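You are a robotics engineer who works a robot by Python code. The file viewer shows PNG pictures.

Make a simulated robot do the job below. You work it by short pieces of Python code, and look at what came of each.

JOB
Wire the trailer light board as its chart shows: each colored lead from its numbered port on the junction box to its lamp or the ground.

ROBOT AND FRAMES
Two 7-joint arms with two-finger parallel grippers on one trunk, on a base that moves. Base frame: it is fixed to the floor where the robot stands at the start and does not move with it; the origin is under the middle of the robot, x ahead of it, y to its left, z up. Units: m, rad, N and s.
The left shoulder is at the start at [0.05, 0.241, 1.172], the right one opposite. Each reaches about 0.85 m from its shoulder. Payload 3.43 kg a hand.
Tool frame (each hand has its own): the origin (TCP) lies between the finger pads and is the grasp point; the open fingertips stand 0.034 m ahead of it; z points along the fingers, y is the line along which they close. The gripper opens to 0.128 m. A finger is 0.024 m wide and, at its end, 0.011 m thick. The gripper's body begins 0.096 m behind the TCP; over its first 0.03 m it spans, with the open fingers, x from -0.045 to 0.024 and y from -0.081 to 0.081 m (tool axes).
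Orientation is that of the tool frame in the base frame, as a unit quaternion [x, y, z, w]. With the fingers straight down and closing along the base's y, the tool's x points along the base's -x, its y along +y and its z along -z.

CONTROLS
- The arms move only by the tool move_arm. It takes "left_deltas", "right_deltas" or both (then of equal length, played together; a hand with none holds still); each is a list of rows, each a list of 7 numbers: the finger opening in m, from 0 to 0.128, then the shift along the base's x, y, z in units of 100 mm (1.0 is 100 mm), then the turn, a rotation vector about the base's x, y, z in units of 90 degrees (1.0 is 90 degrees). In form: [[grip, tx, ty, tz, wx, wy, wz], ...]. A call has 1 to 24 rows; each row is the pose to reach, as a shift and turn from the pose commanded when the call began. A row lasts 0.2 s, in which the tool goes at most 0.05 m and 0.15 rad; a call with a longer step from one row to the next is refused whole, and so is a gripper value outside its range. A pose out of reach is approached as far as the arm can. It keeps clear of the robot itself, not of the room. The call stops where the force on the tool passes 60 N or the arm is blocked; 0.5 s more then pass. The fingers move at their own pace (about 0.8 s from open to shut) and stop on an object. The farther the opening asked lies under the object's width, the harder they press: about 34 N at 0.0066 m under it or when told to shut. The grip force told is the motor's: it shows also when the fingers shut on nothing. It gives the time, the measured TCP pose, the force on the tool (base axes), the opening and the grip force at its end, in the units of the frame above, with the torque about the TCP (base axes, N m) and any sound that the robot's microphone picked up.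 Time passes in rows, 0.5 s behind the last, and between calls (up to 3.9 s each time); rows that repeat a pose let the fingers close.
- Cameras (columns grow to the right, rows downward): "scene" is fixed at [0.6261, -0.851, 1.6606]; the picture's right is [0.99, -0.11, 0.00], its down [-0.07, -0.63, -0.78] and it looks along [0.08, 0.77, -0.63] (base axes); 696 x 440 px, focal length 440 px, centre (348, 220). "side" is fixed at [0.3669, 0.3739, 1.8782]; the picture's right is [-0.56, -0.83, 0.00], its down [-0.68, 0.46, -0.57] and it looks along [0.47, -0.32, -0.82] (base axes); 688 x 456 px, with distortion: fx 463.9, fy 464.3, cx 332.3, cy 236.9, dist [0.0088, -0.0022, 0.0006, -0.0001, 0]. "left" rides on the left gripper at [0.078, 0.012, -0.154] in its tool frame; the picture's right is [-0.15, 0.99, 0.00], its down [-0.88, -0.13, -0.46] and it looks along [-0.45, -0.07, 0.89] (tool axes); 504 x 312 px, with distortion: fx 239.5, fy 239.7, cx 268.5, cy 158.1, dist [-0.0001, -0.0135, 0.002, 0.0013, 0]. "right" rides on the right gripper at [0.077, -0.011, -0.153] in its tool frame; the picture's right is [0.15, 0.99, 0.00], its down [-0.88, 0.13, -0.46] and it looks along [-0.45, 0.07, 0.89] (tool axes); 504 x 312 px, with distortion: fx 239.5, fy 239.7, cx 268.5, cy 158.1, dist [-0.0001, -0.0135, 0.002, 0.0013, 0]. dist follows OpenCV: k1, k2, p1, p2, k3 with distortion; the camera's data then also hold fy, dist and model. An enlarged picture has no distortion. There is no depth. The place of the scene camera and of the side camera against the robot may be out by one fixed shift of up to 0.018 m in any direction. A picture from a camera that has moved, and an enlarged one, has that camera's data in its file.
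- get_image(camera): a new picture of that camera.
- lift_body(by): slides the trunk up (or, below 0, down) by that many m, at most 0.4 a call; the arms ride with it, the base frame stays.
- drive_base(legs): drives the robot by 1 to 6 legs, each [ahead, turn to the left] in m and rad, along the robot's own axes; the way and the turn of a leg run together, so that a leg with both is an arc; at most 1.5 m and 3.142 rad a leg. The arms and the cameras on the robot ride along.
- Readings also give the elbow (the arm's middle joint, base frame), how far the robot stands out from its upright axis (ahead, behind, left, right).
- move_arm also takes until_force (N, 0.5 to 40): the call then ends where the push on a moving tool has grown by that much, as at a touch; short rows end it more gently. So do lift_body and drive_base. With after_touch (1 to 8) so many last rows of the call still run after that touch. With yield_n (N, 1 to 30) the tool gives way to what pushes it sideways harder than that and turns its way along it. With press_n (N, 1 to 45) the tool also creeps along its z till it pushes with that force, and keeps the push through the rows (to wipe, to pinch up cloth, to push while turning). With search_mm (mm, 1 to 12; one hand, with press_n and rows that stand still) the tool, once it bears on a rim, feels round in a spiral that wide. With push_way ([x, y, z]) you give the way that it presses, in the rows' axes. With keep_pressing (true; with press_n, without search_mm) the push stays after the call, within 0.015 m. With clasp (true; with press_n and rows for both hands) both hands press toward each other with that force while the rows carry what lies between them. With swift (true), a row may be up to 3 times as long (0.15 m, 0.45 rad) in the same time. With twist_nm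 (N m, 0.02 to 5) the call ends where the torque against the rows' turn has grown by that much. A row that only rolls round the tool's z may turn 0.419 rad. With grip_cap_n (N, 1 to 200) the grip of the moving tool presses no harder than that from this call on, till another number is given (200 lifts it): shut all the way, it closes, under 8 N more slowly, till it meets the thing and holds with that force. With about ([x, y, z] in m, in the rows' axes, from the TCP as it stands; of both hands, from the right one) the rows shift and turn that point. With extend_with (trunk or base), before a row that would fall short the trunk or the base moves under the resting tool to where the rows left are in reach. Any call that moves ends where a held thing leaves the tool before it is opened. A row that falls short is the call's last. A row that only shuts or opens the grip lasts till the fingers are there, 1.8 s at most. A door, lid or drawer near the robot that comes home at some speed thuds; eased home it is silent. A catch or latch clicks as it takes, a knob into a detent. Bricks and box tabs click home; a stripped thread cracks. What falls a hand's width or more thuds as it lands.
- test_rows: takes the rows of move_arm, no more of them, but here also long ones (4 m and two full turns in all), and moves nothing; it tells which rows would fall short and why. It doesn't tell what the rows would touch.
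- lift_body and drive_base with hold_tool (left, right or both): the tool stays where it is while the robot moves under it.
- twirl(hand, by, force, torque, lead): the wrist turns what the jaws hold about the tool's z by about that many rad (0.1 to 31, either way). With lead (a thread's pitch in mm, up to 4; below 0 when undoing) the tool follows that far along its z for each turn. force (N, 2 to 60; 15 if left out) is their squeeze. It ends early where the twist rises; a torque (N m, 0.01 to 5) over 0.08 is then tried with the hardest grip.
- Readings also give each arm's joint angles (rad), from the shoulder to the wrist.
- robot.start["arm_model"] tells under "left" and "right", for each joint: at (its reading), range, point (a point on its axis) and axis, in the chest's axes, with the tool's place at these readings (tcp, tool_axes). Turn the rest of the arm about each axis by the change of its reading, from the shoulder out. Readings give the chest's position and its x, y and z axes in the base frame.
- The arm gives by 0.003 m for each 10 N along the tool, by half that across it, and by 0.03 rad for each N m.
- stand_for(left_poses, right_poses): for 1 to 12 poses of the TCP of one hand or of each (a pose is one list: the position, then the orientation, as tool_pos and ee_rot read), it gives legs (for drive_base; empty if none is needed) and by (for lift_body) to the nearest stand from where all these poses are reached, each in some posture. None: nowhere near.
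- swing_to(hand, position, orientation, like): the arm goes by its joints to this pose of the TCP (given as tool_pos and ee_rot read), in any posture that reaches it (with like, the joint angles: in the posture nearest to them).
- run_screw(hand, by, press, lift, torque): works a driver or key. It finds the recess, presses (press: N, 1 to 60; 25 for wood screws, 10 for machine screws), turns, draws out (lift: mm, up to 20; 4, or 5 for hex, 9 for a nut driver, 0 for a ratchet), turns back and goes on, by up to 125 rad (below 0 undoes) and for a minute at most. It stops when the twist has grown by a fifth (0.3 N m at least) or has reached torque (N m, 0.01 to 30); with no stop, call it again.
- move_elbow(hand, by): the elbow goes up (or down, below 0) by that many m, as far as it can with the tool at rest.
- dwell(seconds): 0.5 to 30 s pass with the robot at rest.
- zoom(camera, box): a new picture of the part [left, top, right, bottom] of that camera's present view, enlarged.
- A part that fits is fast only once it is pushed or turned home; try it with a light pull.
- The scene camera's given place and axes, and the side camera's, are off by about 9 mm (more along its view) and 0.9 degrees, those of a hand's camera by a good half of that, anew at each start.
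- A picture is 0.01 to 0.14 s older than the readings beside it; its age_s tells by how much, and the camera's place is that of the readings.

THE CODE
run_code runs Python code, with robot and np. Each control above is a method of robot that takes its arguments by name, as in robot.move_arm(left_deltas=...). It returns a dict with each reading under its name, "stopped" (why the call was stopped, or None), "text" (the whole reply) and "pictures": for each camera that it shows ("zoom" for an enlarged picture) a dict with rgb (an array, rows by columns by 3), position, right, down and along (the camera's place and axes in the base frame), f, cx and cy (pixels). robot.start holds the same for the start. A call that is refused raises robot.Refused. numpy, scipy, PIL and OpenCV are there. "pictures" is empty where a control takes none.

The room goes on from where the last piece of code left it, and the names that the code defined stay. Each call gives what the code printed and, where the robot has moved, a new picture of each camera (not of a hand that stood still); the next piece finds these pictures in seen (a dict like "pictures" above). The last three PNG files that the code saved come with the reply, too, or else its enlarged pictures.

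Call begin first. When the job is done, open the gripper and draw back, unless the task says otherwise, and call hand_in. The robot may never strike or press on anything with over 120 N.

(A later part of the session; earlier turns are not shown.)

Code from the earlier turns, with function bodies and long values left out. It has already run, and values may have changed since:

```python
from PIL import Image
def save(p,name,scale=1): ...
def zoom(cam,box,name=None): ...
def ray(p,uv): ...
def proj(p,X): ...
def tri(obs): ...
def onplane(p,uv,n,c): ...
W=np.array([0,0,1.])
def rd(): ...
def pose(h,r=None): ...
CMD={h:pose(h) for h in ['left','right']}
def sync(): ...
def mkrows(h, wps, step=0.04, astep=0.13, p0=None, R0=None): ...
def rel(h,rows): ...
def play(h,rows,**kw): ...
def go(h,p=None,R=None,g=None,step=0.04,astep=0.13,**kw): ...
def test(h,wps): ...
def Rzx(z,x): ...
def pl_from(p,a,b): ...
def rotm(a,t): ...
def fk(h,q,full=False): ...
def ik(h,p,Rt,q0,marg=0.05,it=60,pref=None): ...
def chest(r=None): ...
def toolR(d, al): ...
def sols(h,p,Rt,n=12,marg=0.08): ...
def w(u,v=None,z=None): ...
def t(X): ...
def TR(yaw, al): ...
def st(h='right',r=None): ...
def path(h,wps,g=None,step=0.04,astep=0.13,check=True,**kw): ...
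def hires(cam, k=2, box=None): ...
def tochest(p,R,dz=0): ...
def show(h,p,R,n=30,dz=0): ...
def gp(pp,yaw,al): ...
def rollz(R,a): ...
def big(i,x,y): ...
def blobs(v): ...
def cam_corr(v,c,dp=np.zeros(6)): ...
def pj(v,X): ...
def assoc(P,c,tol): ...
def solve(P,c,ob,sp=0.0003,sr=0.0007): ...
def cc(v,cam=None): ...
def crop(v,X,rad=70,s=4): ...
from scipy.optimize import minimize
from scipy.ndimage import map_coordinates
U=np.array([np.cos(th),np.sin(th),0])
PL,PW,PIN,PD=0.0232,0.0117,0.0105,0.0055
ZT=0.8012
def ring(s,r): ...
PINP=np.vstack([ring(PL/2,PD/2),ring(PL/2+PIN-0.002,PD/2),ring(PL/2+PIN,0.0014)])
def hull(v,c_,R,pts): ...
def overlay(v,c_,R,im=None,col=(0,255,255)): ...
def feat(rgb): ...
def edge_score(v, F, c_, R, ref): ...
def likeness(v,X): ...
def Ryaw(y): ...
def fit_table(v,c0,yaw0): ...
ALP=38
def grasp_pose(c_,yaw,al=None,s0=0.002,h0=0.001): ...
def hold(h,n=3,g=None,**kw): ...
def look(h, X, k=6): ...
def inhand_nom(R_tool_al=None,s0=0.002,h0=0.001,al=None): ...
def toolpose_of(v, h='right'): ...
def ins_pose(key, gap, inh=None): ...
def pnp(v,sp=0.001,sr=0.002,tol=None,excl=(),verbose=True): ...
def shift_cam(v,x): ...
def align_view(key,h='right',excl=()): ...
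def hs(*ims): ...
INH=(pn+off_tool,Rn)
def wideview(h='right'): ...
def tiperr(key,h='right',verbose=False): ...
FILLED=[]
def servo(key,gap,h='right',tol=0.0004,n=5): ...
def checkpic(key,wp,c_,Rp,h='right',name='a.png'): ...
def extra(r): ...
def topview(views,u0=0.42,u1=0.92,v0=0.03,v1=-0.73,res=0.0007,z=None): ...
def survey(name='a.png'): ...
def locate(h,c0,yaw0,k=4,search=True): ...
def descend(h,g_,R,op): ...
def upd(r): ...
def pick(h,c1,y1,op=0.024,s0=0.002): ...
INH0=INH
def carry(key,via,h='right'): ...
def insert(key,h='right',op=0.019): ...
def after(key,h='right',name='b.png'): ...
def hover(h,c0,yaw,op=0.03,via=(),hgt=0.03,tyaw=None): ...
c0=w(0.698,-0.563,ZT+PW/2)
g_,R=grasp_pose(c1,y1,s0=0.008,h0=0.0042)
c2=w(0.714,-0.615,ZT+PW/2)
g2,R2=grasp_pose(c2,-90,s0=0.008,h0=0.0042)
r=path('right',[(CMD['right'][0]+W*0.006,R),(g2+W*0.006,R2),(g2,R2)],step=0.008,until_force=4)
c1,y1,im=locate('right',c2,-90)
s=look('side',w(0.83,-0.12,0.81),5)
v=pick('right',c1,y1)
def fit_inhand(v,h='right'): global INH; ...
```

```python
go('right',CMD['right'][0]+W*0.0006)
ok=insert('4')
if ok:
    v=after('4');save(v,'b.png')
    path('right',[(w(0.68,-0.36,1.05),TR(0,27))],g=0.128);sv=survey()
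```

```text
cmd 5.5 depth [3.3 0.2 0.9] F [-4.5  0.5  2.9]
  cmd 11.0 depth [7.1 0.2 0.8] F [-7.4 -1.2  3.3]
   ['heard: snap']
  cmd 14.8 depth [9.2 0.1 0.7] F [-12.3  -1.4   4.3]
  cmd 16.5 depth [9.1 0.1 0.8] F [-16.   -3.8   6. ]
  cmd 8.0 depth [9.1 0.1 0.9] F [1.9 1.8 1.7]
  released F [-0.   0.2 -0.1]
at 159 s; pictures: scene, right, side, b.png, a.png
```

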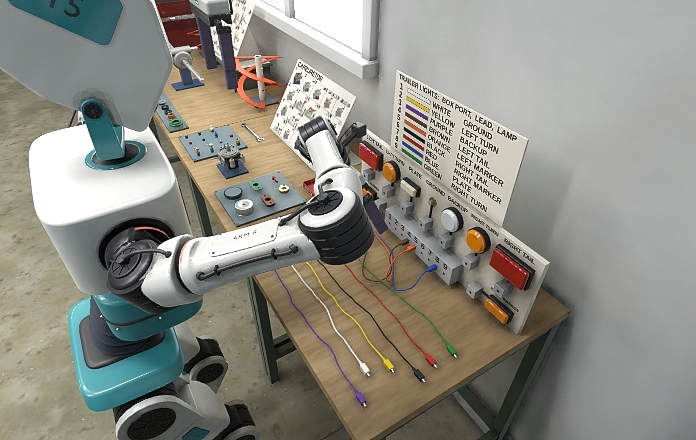

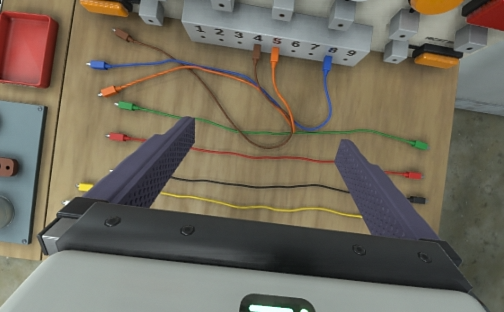

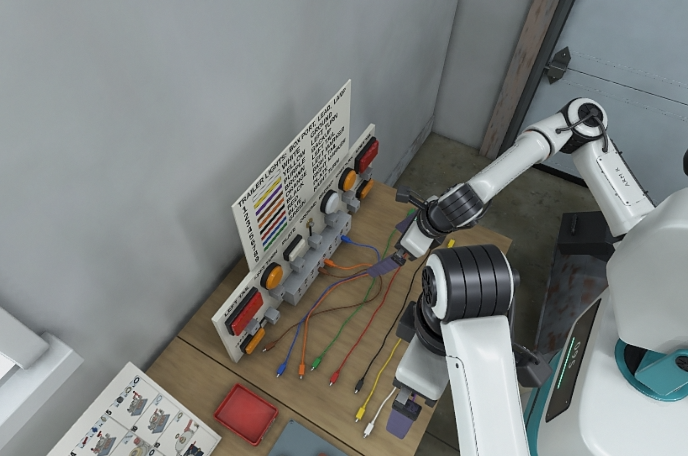

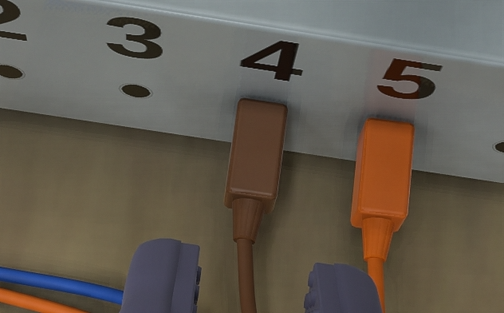

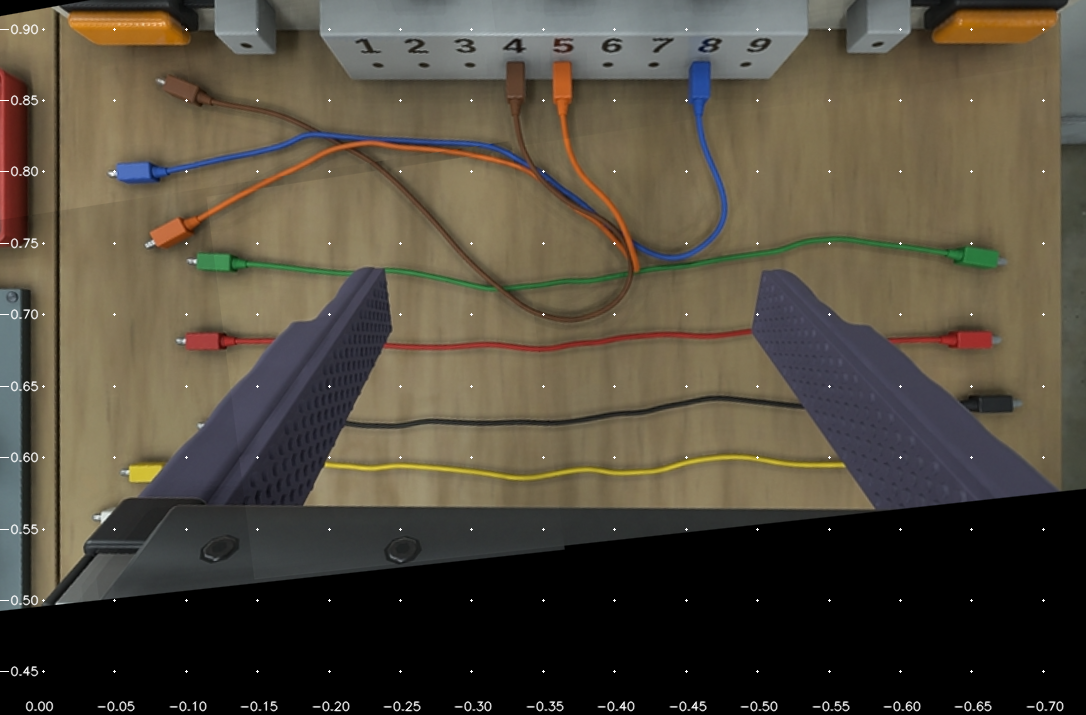

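```python
def pick2(h,c0,yaw,via,op=0.024):
    c1,y1,im=hover(h,np.array(c0),yaw,op=op+0.004,via=via);save(im,'a.png');st(h)
    assert np.linalg.norm(c1-c0)<0.007 and abs(y1-yaw)<12
    v=pick(h,c1,y1,op=op,s0=0.0015)
    im=np.array(Image.open('a.png'))[:,:504]
    save(hs(im,fit_inhand(v,h)),'a.png')
pick2('right',w(0.737,-0.12,ZT+PW/2),88,[(w(0.70,-0.28,0.98),TR(45,ALP))])
```

```text
plug [ 0.7363 -0.1198  0.8071] yaw 86.5 score 0.56
right t=163 tcp [ 0.7361 -0.1391  0.8668] F [-0.5  0.6  0.8] T [-0.   -0.01 -0.01] w 0.0277 gf 0.0 q [1.356, 0.122, -1.595, 0.927, -1.183, 0.935, -0.929] elb [ 0.516 -0.49   1.106] zc 1.1718
  plug [ 0.7381 -0.1196  0.8071] yaw 86.1 score 0.53
  touch dz -0.0020 [-0.3  0.6 -0.4]
  width 0.0112 34.1
  in hand: along -0.39 lateral -0.25 score 0.40
at 170 s; pictures: scene, right, side, a.png
```

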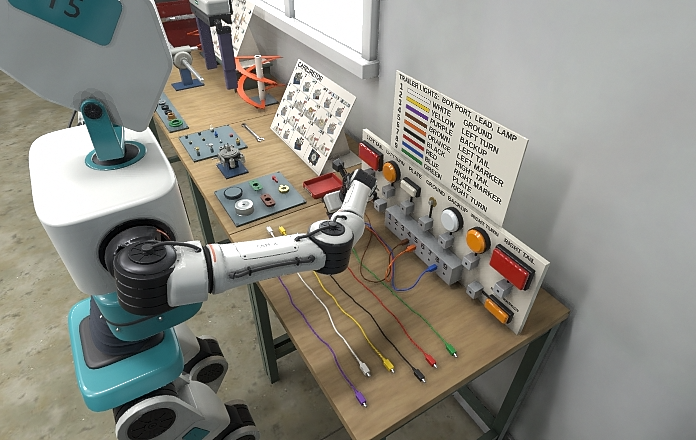

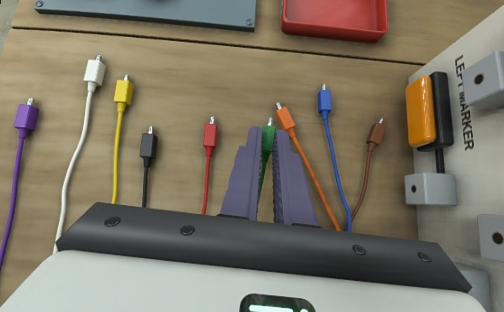

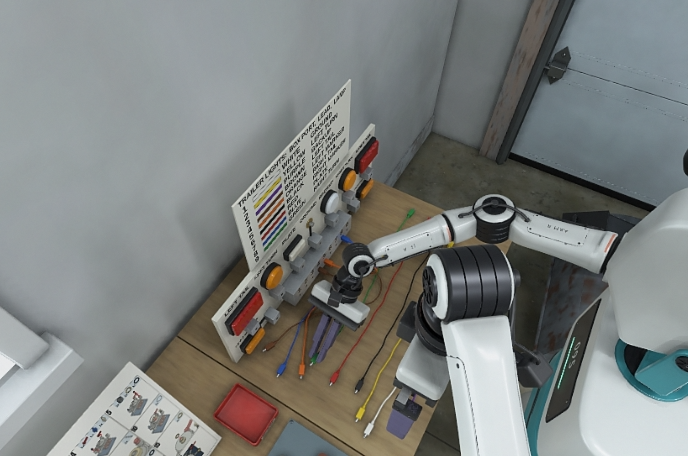

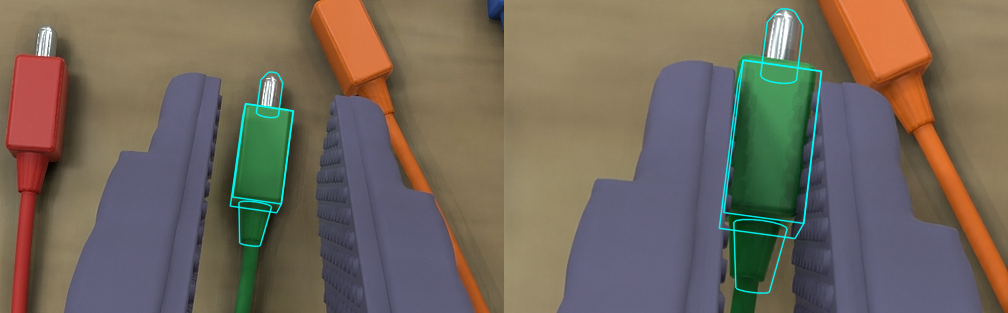

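```python
def setinh(al,lat,up=0):
    global INH
    INH=(INH0[0]+INH0[1].apply([al*1e-3,lat*1e-3,up*1e-3]),INH0[1])
setinh(-0.3,0.25,-0.3)
carry('9',[(w(0.66,-0.16,0.87),TR(100,ALP)),(w(0.60,-0.22,0.88),TR(90,ALP)),(w(0.62,-0.36,0.92),TR(45,ALP)),(w(0.71,-0.47,0.92),TR(5,ALP))])
```

```text
tip [-14.54   0.8    0.39] ang [-0.   0.4 -0. ] read-cmd [-1.6  0.7 -0.2] dp [-1.3  0.9 -0.2]
  tip [-4.04 -1.42 -0.78] ang [-0.   0.3 -0.1] read-cmd [-1.3 -0.4  0.1] dp [-0.7  1.   0.5]
  tip [-3.38 -0.02  0.12] ang [-0.   0.3 -0.1] read-cmd [-1.7 -1.2  0.4] dp [-0.8 -1.   0.2]
right t=178 tcp [ 0.8156 -0.4804  0.8673] F [-0.1  0.9  0.4] T [ 0.01 -0.03 -0.02] w 0.0112 gf 33.9 q [1.401, 0.752, -1.696, 1.501, -2.258, 0.908, 1.045] elb [ 0.451 -0.668  1.131] zc 1.1725
at 178 s; pictures: scene, right, side, b.png
```

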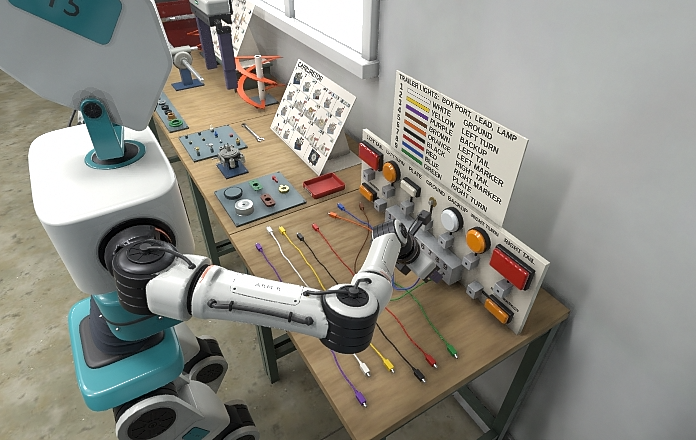

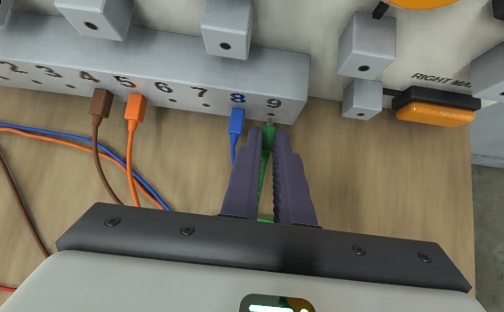

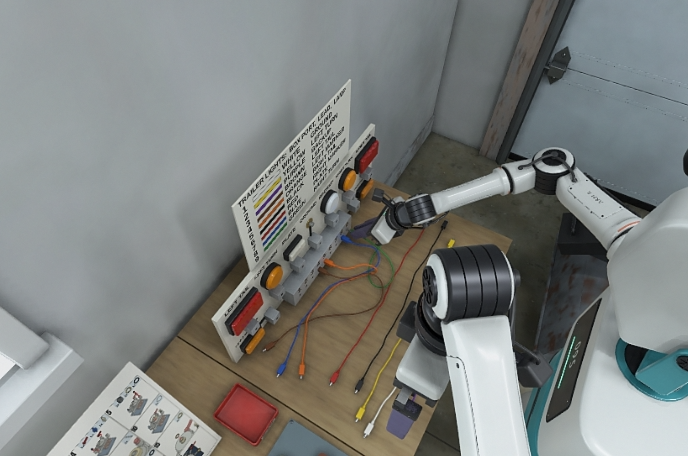

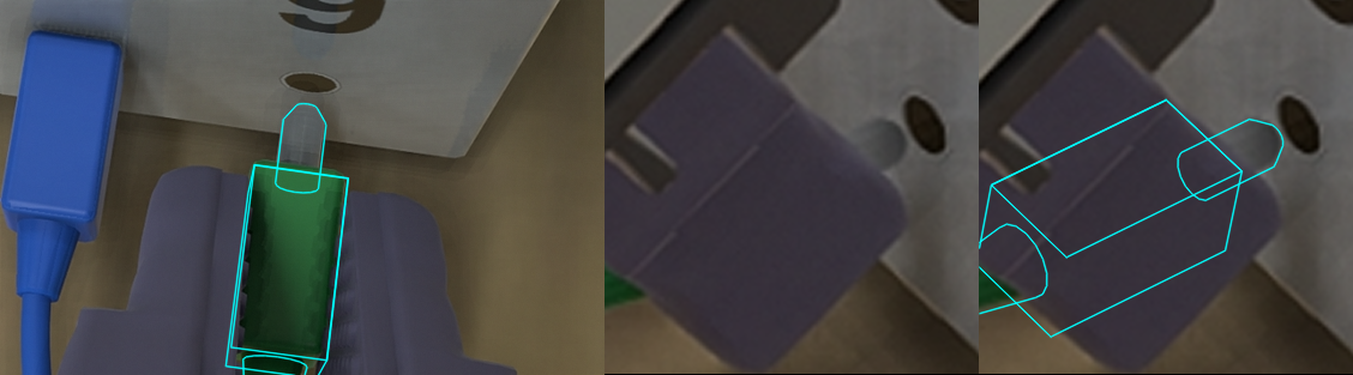

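```python
def finish(key,surv=True):
    ok=insert(key)
    if ok:
        v=after(key)
        if surv:
            path('right',[(w(0.66,-0.36,1.07),TR(0,27))],g=0.128);sv=cc(hires('right',2,[0,0,504,235]))
            im=topview(sv,u0=0.5,res=0.0009);save(hs(im,v),'a.png')
        else: save(v,'a.png')
    return ok
finish('9')
```

```text
cmd 5.5 depth [ 3.5 -0.3  0.1] F [-5.1 -2.2  1.9]
   ['heard: snap']
  cmd 11.0 depth [ 7.9 -0.3  0. ] F [-7.6 -1.3  2.6]
  cmd 14.8 depth [ 9.5 -0.3 -0. ] F [-10.7  -1.3   2.7]
  cmd 16.5 depth [ 9.  -1.3  1.2] F [-17.2  -1.3   5.2]
  cmd 7.5 depth [ 9.5 -0.3  0. ] F [ 2.3 -1.7  1. ]
  released F [ 0.  -0.1  0.3]
at 191 s; pictures: scene, right, side, a.png
```

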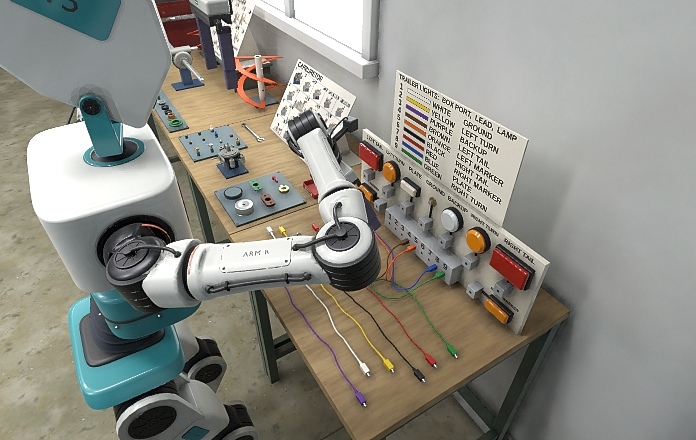

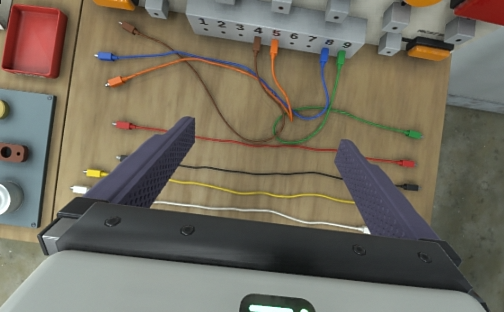

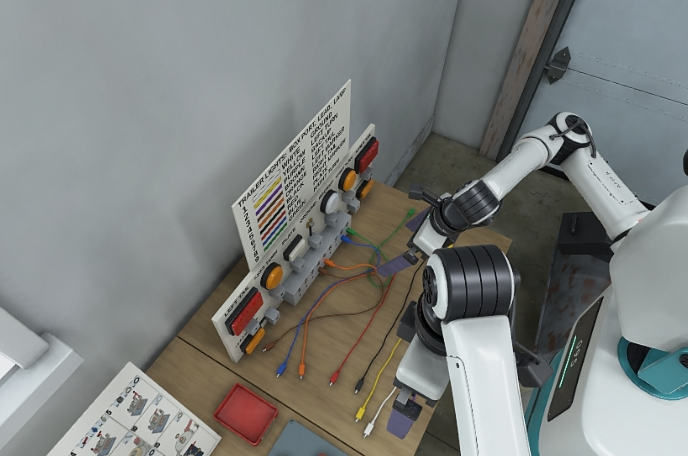

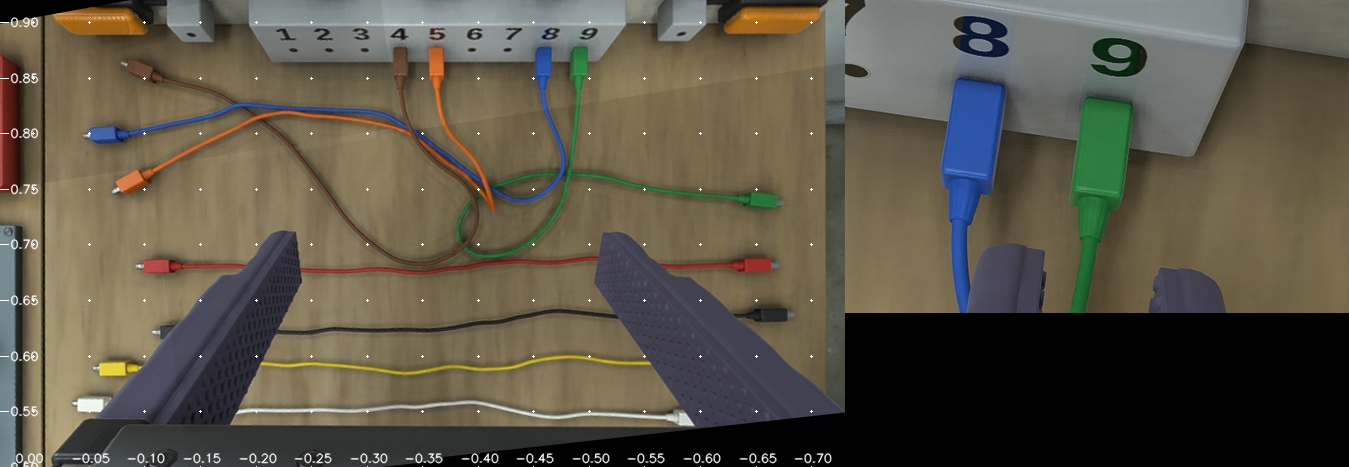

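```python
pick2('right',w(0.682,-0.115,ZT+PW/2),90,[(w(0.68,-0.28,0.98),TR(45,ALP))])
INH=(INH[0]+INH0[1].apply([0,0,-0.0003]),INH[1])
carry('7',[(w(0.64,-0.17,0.90),TR(92,ALP)),(w(0.61,-0.28,0.93),TR(60,ALP)),(w(0.64,-0.39,0.95),TR(20,ALP)),(w(0.73,-0.42,0.93),TR(0,ALP))])
```

```text
plug [ 0.6808 -0.1124  0.8071] yaw 90.4 score 0.48
right t=195 tcp [ 0.681  -0.1375  0.8646] F [ 0.2 -0.7  0.3] T [-0.03 -0.03  0.  ] w 0.0277 gf 0.1 q [1.278, 0.232, -1.51, 1.23, -1.419, 0.932, -0.721] elb [ 0.507 -0.524  1.091] zc 1.1776
  plug [ 0.6819 -0.1123  0.8071] yaw 89.7 score 0.54
  touch dz -0.0018 [-0.5  0.7 -0.6]
  width 0.0108 33.7
  in hand: along 0.73 lateral 0.27 score 0.42
  tip [-12.91  -1.08  -1.88] ang [-0.1  0.1  0. ] read-cmd [ 0.3 -2.  -2. ] dp [-1.1 -0.  -1. ]
  tip [-3.35 -0.56 -0.15] ang [-0.1  0.2 -0.1] read-cmd [ 0.7 -1.1 -2.8] dp [-0.1  0.8 -0.4]
  tip [-3.3  -0.18  1.08] ang [-0.1  0.  -0. ] read-cmd [-1.2 -1.  -1.5] dp [-0.9 -1.   0.1]
  tip [-3.26 -0.47  0.32] ang [-0.2  0.1 -0.1] read-cmd [ 0.7 -2.7 -0.2] dp [-1.5 -0.3 -0.6]
  tip [-2.73  0.61  0.03] ang [-0.1  0.  -0. ] read-cmd [ 0.1 -2.3  0.8] dp [-0.3  0.5  0.8]
right t=210 tcp [ 0.8147 -0.4204  0.8679] F [1.  0.3 0. ] T [-0.04 -0.02 -0.02] w 0.0108 gf 34.2 q [1.272, 0.62, -1.522, 1.487, -2.384, 1.051, 1.08] elb [ 0.468 -0.635  1.103] zc 1.1775
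at 210 s; pictures: scene, right, side, a.png, b.png
```

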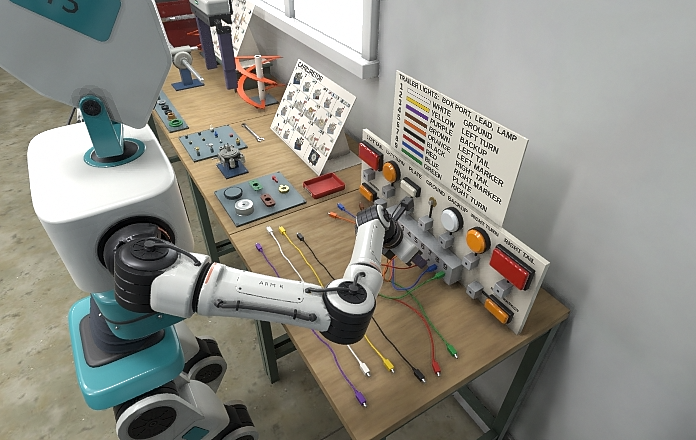

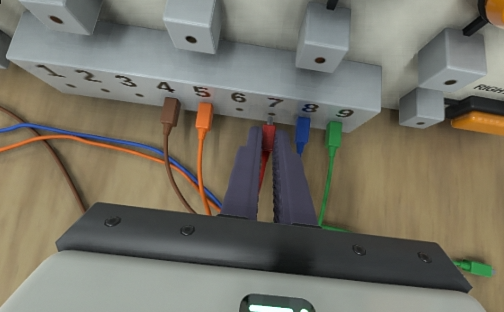

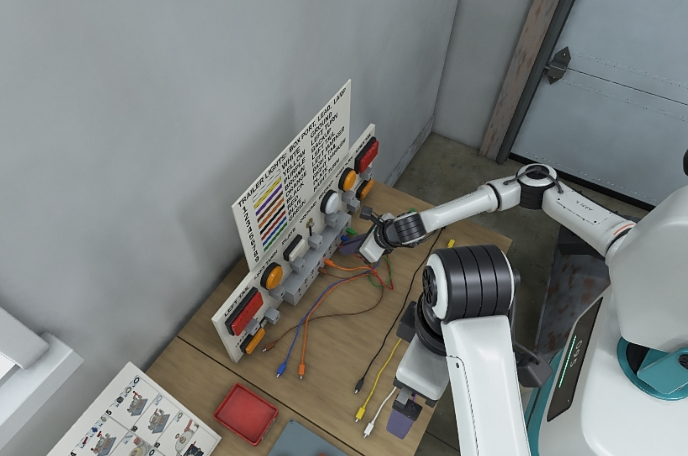

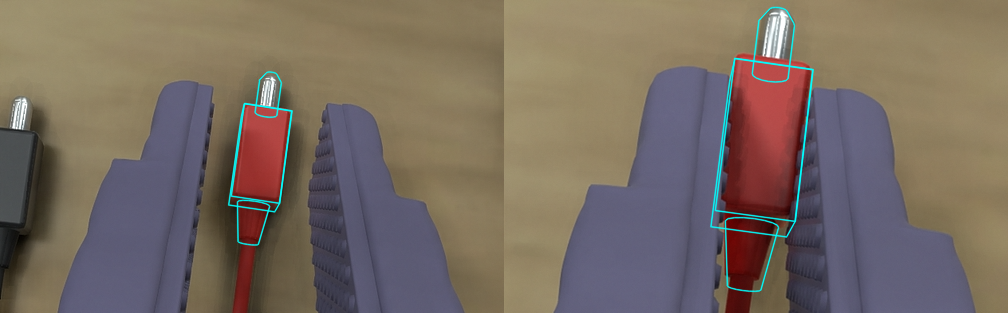

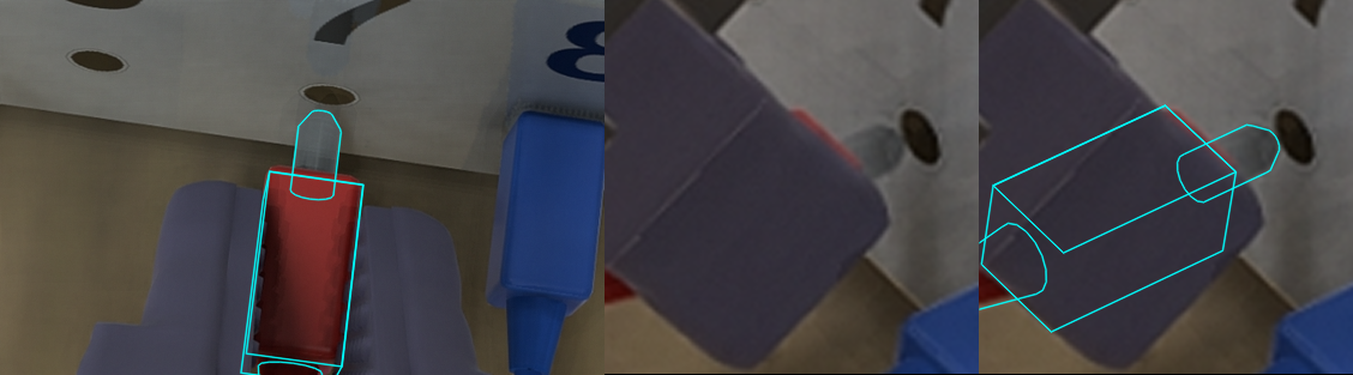

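```python
finish('7')
```

```text
cmd 5.5 depth [ 2.4 -0.   0. ] F [-5.1 -1.6  1.2]
  cmd 11.0 depth [ 5.3 -0.   0. ] F [-9.4 -2.4  3.9]
   ['heard: snap']
  cmd 14.8 depth [ 9.3 -0.1 -0.1] F [-11.7  -2.6   3.6]
  cmd 16.5 depth [ 9.3 -0.2 -0. ] F [-15.1  -2.8   4.5]
  cmd 8.4 depth [ 9.3 -0.2 -0. ] F [ 3.2 -1.7 -1.4]
  released F [-0.8  0.   0. ]
at 222 s; pictures: scene, right, side, a.png
```

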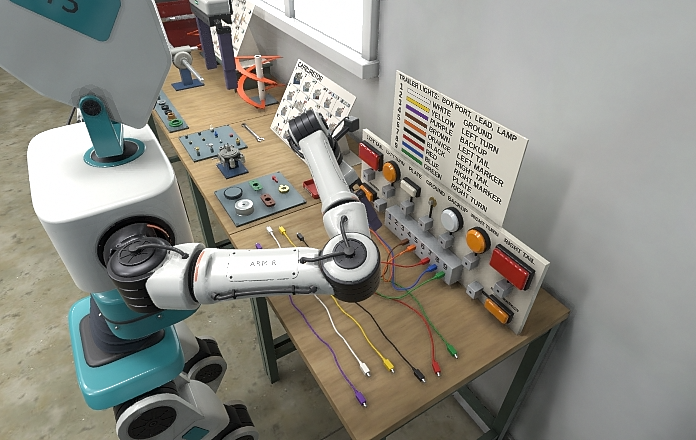

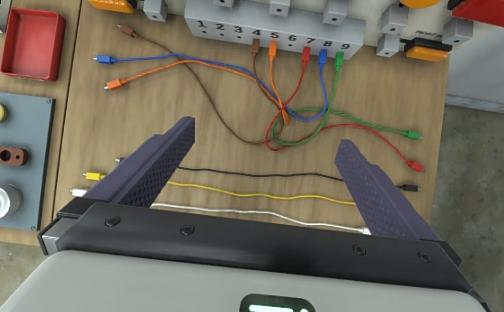

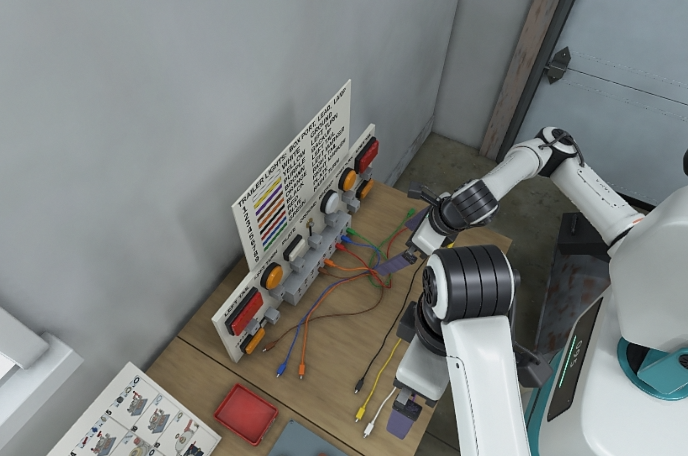

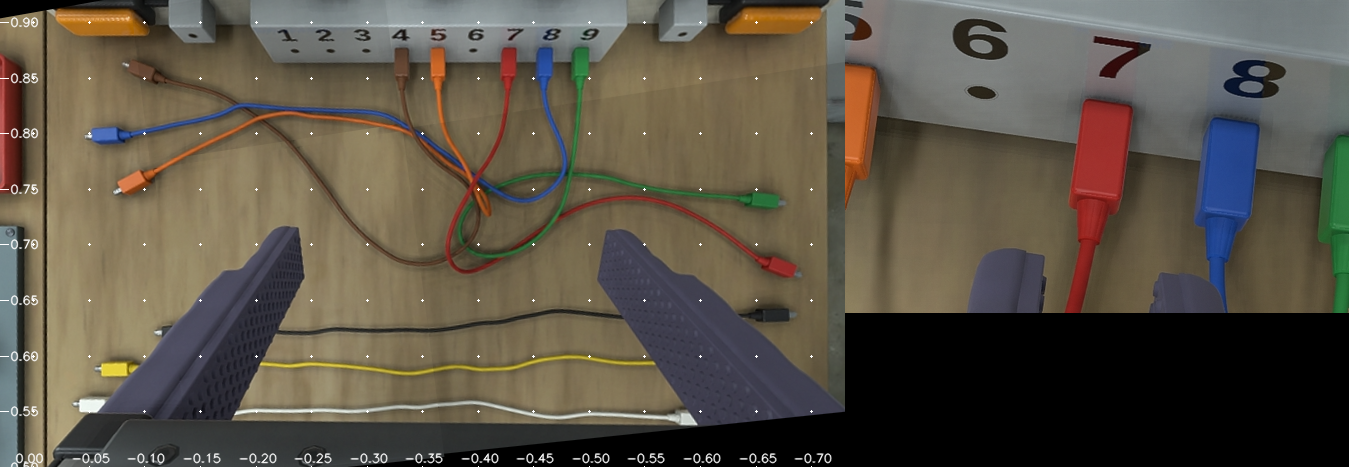

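```python
def carry(key,via,h='right',back=0.018,up=0.025):
    g1,R1=ins_pose(key,0.010,INH)
    path(h,via+[(g1-U*back+W*up,R1)],step=0.025,astep=0.1)
    r=path(h,[(g1,R1)],step=0.008,until_force=4)
    if r['stopped']: print('touch on the way in',t(r[h+'_contact_force']));return
    e,wp,c_,Rp=servo(key,0.003,h,n=4,tol=0.0006);st(h)
    checkpic(key,wp,c_,Rp,h,'b.png');return e
pick2('right',w(0.623,-0.124,ZT+PW/2),90,[(w(0.65,-0.28,0.98),TR(45,ALP))])
INH=(INH[0]+INH0[1].apply([0,0,-0.0003]),INH[1])
carry('6',[(w(0.625,-0.085,0.87),TR(90,ALP)),(w(0.57,-0.15,0.90),TR(92,ALP)),(w(0.57,-0.26,0.93),TR(60,ALP)),(w(0.63,-0.36,0.95),TR(20,ALP)),(w(0.73,-0.39,0.94),TR(0,ALP))])
```

```text
plug [ 0.623  -0.126   0.8071] yaw 91.6 score 0.35
right t=225 tcp [ 0.6237 -0.1417  0.8664] F [-0.1  0.2 -0.2] T [-0.01  0.03  0.02] w 0.0284 gf 0.0 q [1.197, 0.349, -1.47, 1.541, -1.634, 0.923, -0.478] elb [ 0.495 -0.557  1.074] zc 1.1775
  plug [ 0.622  -0.1231  0.8071] yaw 90.7 score 0.26
  touch dz -0.0020 [-1.   1.4  0.5]
  width 0.0108 34.0
  in hand: along -4.22 lateral 0.39 score 0.43
  tip [-10.58  -0.37   0.  ] ang [-0.1 -0.1 -0.2] read-cmd [-1.1 -0.4 -0.1] dp [-0.4 -0.  -0.5]
  tip [-4.55 -0.32  0.33] ang [-0.1 -0.1 -0.3] read-cmd [-1.  -0.3 -0.2] dp [-0.8  0.3  0.3]
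  tip [-4.11  0.63  0.5 ] ang [-0.2 -0.1 -0.3] read-cmd [-0.6  0.7  1.1] dp [-0.7  1.  -0.4]
  tip [-2.12 -0.23 -0.21] ang [-0.2 -0.1 -0.3] read-cmd [-0.8 -0.1 -0. ] dp [-0.4  1.4  0.4]
right t=243 tcp [ 0.8203 -0.3904  0.8658] F [-0.2 -0.5 -0.1] T [-0.01 -0.    0.  ] w 0.0108 gf 34.3 q [1.18, 0.527, -1.374, 1.44, -2.466, 1.133, 1.038] elb [ 0.476 -0.611  1.071] zc 1.1762
at 243 s; pictures: scene, right, side, a.png, b.png
```

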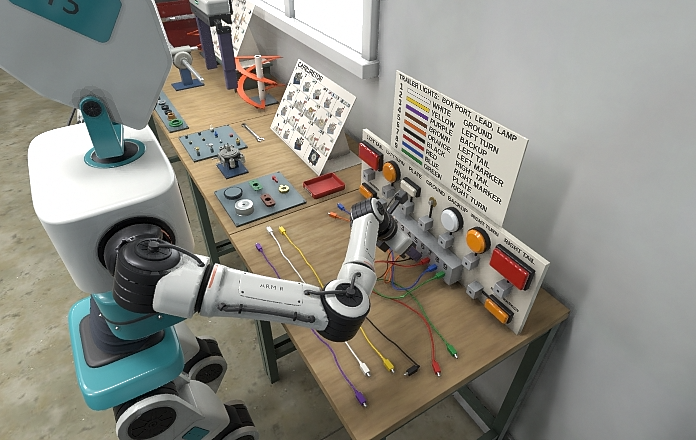

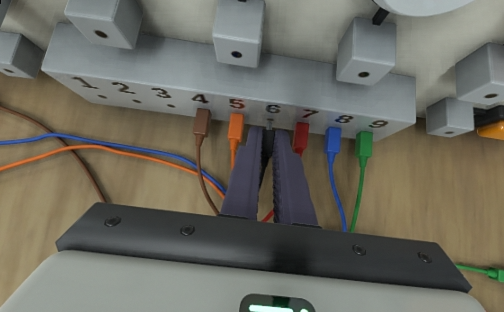

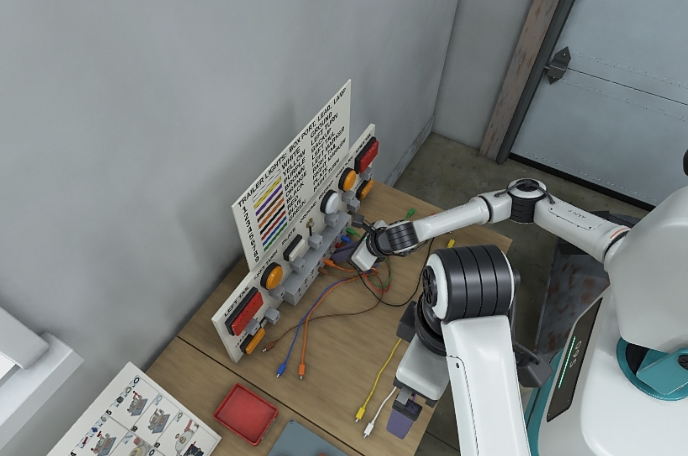

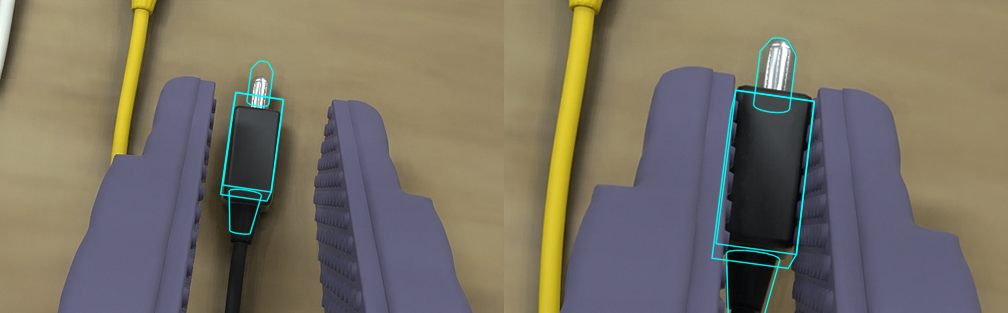

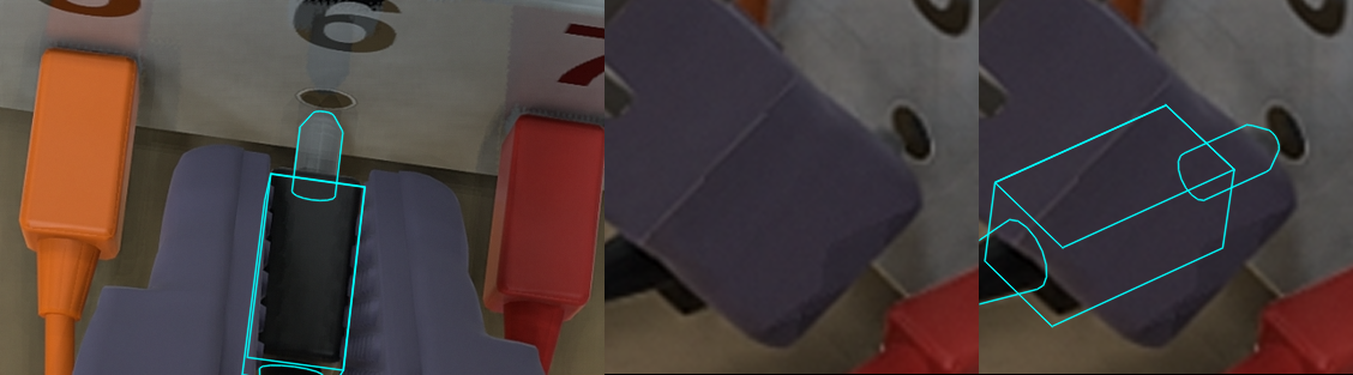

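```python
key='6';h='right'
e0=tiperr(key)[0];p0=CMD[h][0]-U*e0[0]
for dd in [0.0055,0.009,0.0115,0.0135]:
    r=go(h,p0+U*dd,step=0.0012);e=tiperr(key)[0];F=t(r['right_contact_force']);print(dd,(e*1000).round(1),F.round(1))
    if e[0]<0.0014 or F[0]<-13: break
if e[0]>0.006:
    dz=dd+F[0]*0.00042
    go(h,p0+U*dz,step=0.002);hold(h,3,g=0.018)
    go(h,CMD[h][0]-U*0.0045,step=0.002);hold(h,4,g=0.0);st()
    setinh(0.3,0.3,-0.3)
    e,wp,c_,Rp=tiperr(key);print(e*1000);checkpic(key,wp,c_,Rp,name='a.png')
```

```text
0.0055 [ 2.5 -0.4  0.3] [-4.9 -0.5  2.5]
0.009 [ 4.6 -0.4  0.4] [-9.3 -0.7  2.6]
   ['heard: snap']
0.0115 [ 7.4 -0.4  0.4] [-8.6 -0.8  2.8]
0.0135 [ 8.7 -0.5  0.4] [-9.  -0.2  2.7]
right t=251 tcp [ 0.8267 -0.3903  0.8662] F [-0.9  0.5 -0.2] T [-0.    0.01  0.04] w 0.0108 gf 33.9 q [1.182, 0.515, -1.368, 1.407, -2.457, 1.121, 1.018] elb [ 0.472 -0.605  1.075] zc 1.1749
[ 9.0167 -0.8     0.0201]
at 251 s; pictures: scene, right, side, a.png
```

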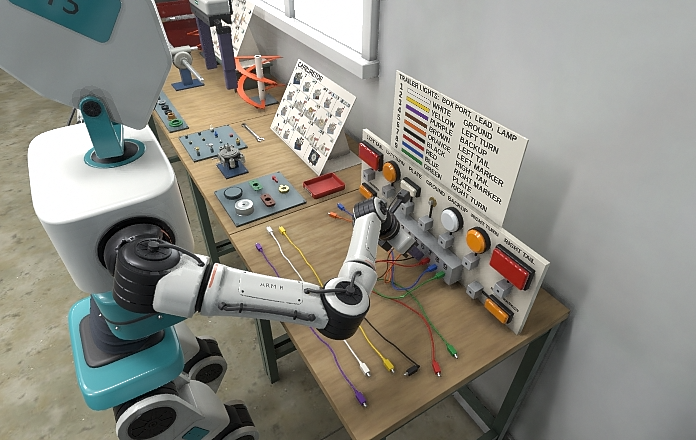

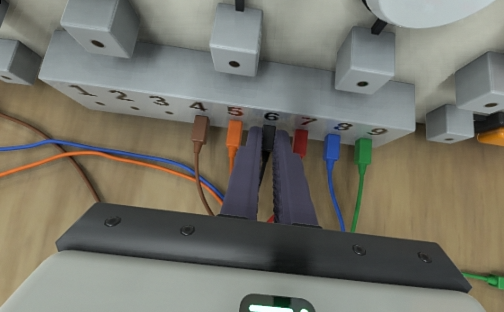

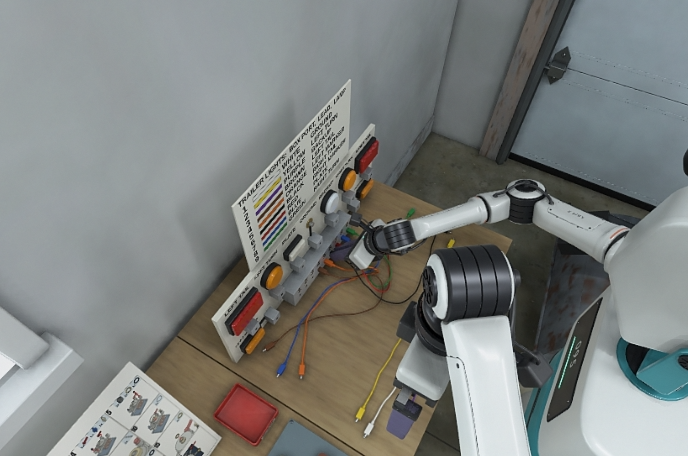

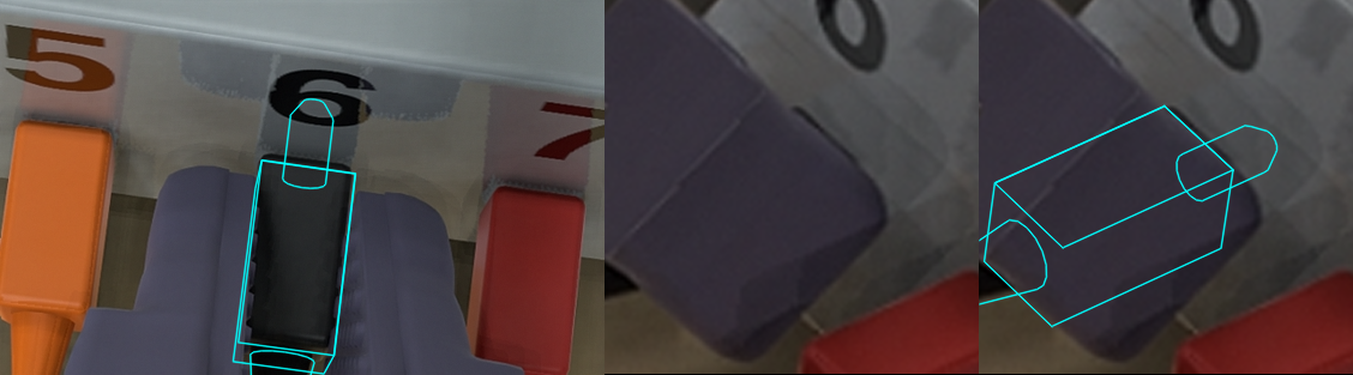

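```python
p0=CMD[h][0].copy()
for dd in [0.003,0.0055,0.007]:
    r=go(h,p0+U*dd,step=0.0012);e=tiperr(key)[0];F=t(r['right_contact_force']);print(dd,(e*1000).round(1),F.round(1))
    if F[0]<-13:break
dz=dd+F[0]*0.00042
go(h,p0+U*(dz-0.0018),step=0.0012);r=hold(h,2);print(tiperr(key)[0]*1000,t(r['right_contact_force']))
go(h,p0+U*dz);hold(h,3,g=0.018)
go(h,CMD[h][0]-CMD[h][1].as_matrix()[:,2]*0.03,step=0.008);FILLED.append('6')
v=after('6')
path('right',[(w(0.62,-0.36,1.09),TR(0,24))],g=0.128);sv=cc(hires('right',2,[0,0,504,235]))
save(hs(topview(sv,u0=0.44,res=0.0009),v),'a.png')
```

```text
0.003 [ 9.  -0.8  0. ] [-7.1  1.7  1.8]
0.0055 [ 9.1 -0.9  0. ] [-13.6  -0.1   3.1]
[ 9.0709 -0.8431  0.0727] [2.4677 1.0727 0.2   ]
at 260 s; pictures: scene, right, side, a.png
```

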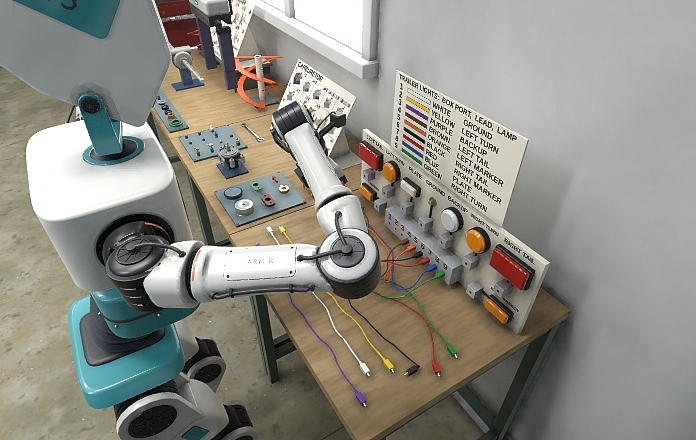

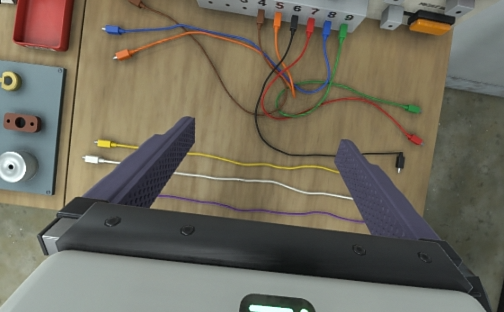

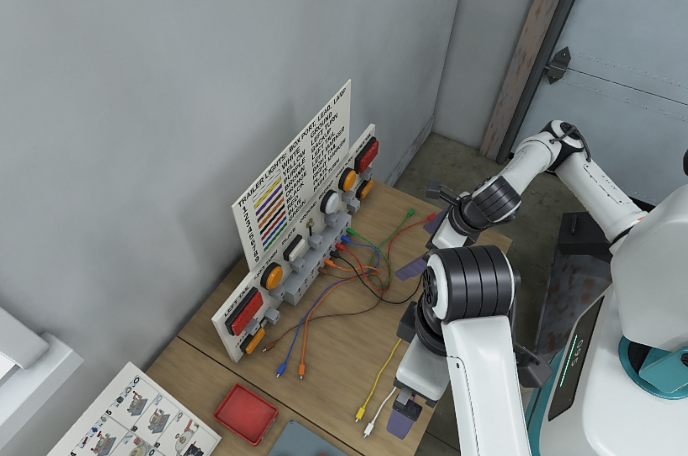

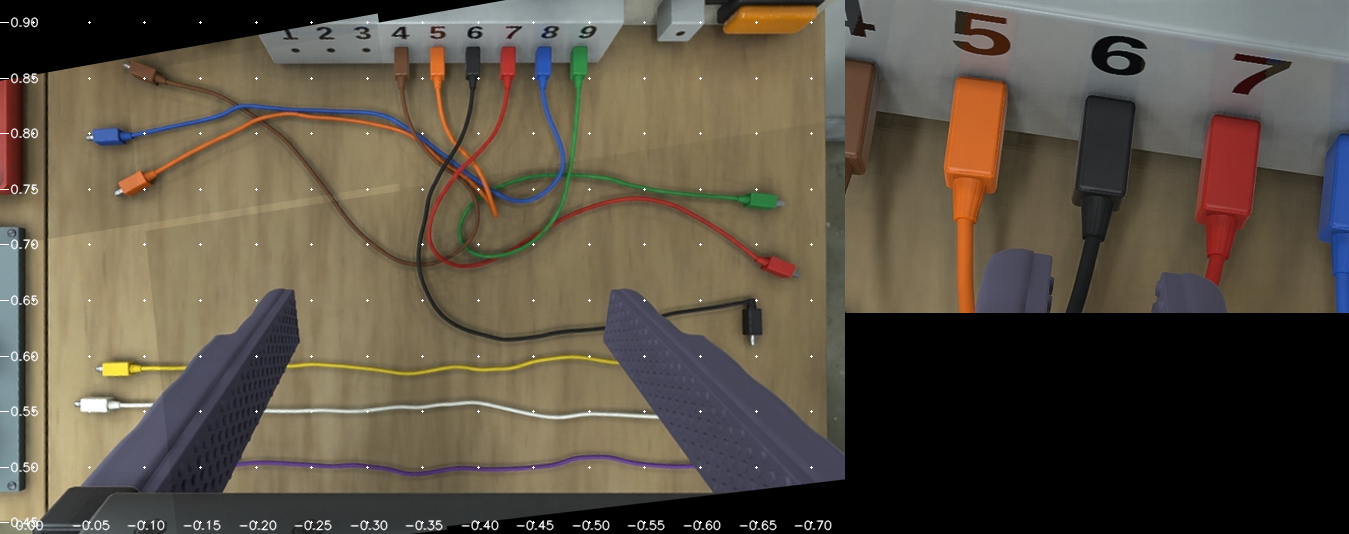

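```python
def pick(h,c1,y1,op=0.024,s0=0.0015,refit=True):
    g_,R=grasp_pose(c1,y1,s0=s0)
    path(h,[(g_+W*0.018,R)],g=op,step=0.02)
    c2,y2,im=locate(h,c1,y1)
    if not refit or not(np.linalg.norm(c2-c1)<0.004 and abs(y2-y1)<8): print('  keep first fit');c2,y2=c1,y1
    g_,R=grasp_pose(c2,y2,s0=s0)
    dz=descend(h,g_,R,op)
    assert -0.0045<dz<0.0005
    go(h,np.r_[g_[:2],pose(h)[0][2]+0.001],R)
    for it in range(3):
        hold(h,5,g=0.0);print('  width',rd()[h+'_grip_width'],rd()[h+'_grasp_force'])
        assert 0.0095<rd()[h+'_grip_width']<0.0125
        p,R_=pose(h);v=look(h,p+R_.apply(INH0[0]),6);fit_inhand(v,h)
        al=INH0[1].inv().apply(INH[0]-INH0[0])[0]
        if -0.0014<al<0.002 or it==2: break
        hold(h,3,g=0.018);go(h,CMD[h][0]+Ryaw(np.radians(y2)).apply([al,0,0]),step=0.003)
    go(h,CMD[h][0]+W*0.03,step=0.01)
    p,R=pose(h);v=look(h,p+R.apply(INH0[0]),6)
    save(hs(im,v),'a.png');return v
def pick2(h,c0,yaw,via,op=0.024,tol=0.008):
    global INH
    c1,y1,im=hover(h,np.array(c0),yaw,op=op+0.004,via=via);save(im,'a.png');st(h)
    assert np.linalg.norm(c1-c0)<tol and abs(y1-yaw)<14
    v=pick(h,c1,y1,op=op)
    im=np.array(Image.open('a.png'))[:,:504]
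    save(hs(im,fit_inhand(v,h)),'a.png')
    INH=(INH[0]+INH0[1].apply([0,0,-0.0003]),INH[1])
path('right',[(w(0.62,-0.5,0.98),TR(-45,ALP)),(w(0.57,-0.57,0.93),TR(-90,ALP))],g=0.05);st()
sv=cc(hires('right',2,[0,0,504,235]));save(topview(sv,u0=0.42,u1=0.8,v0=-0.45,v1=-0.73,res=0.0006),'a.png')
```

```text
right t=263 tcp [ 0.5688 -0.5721  0.9293] F [ 0.1  0.2 -0.2] T [ 0.02 -0.02  0.01] w 0.05 gf 0.1 q [1.772, 0.791, -2.019, 1.991, -1.81, 1.857, 2.752] elb [ 0.444 -0.679  1.213] zc 1.1762
at 263 s; pictures: scene, right, side, a.png
```

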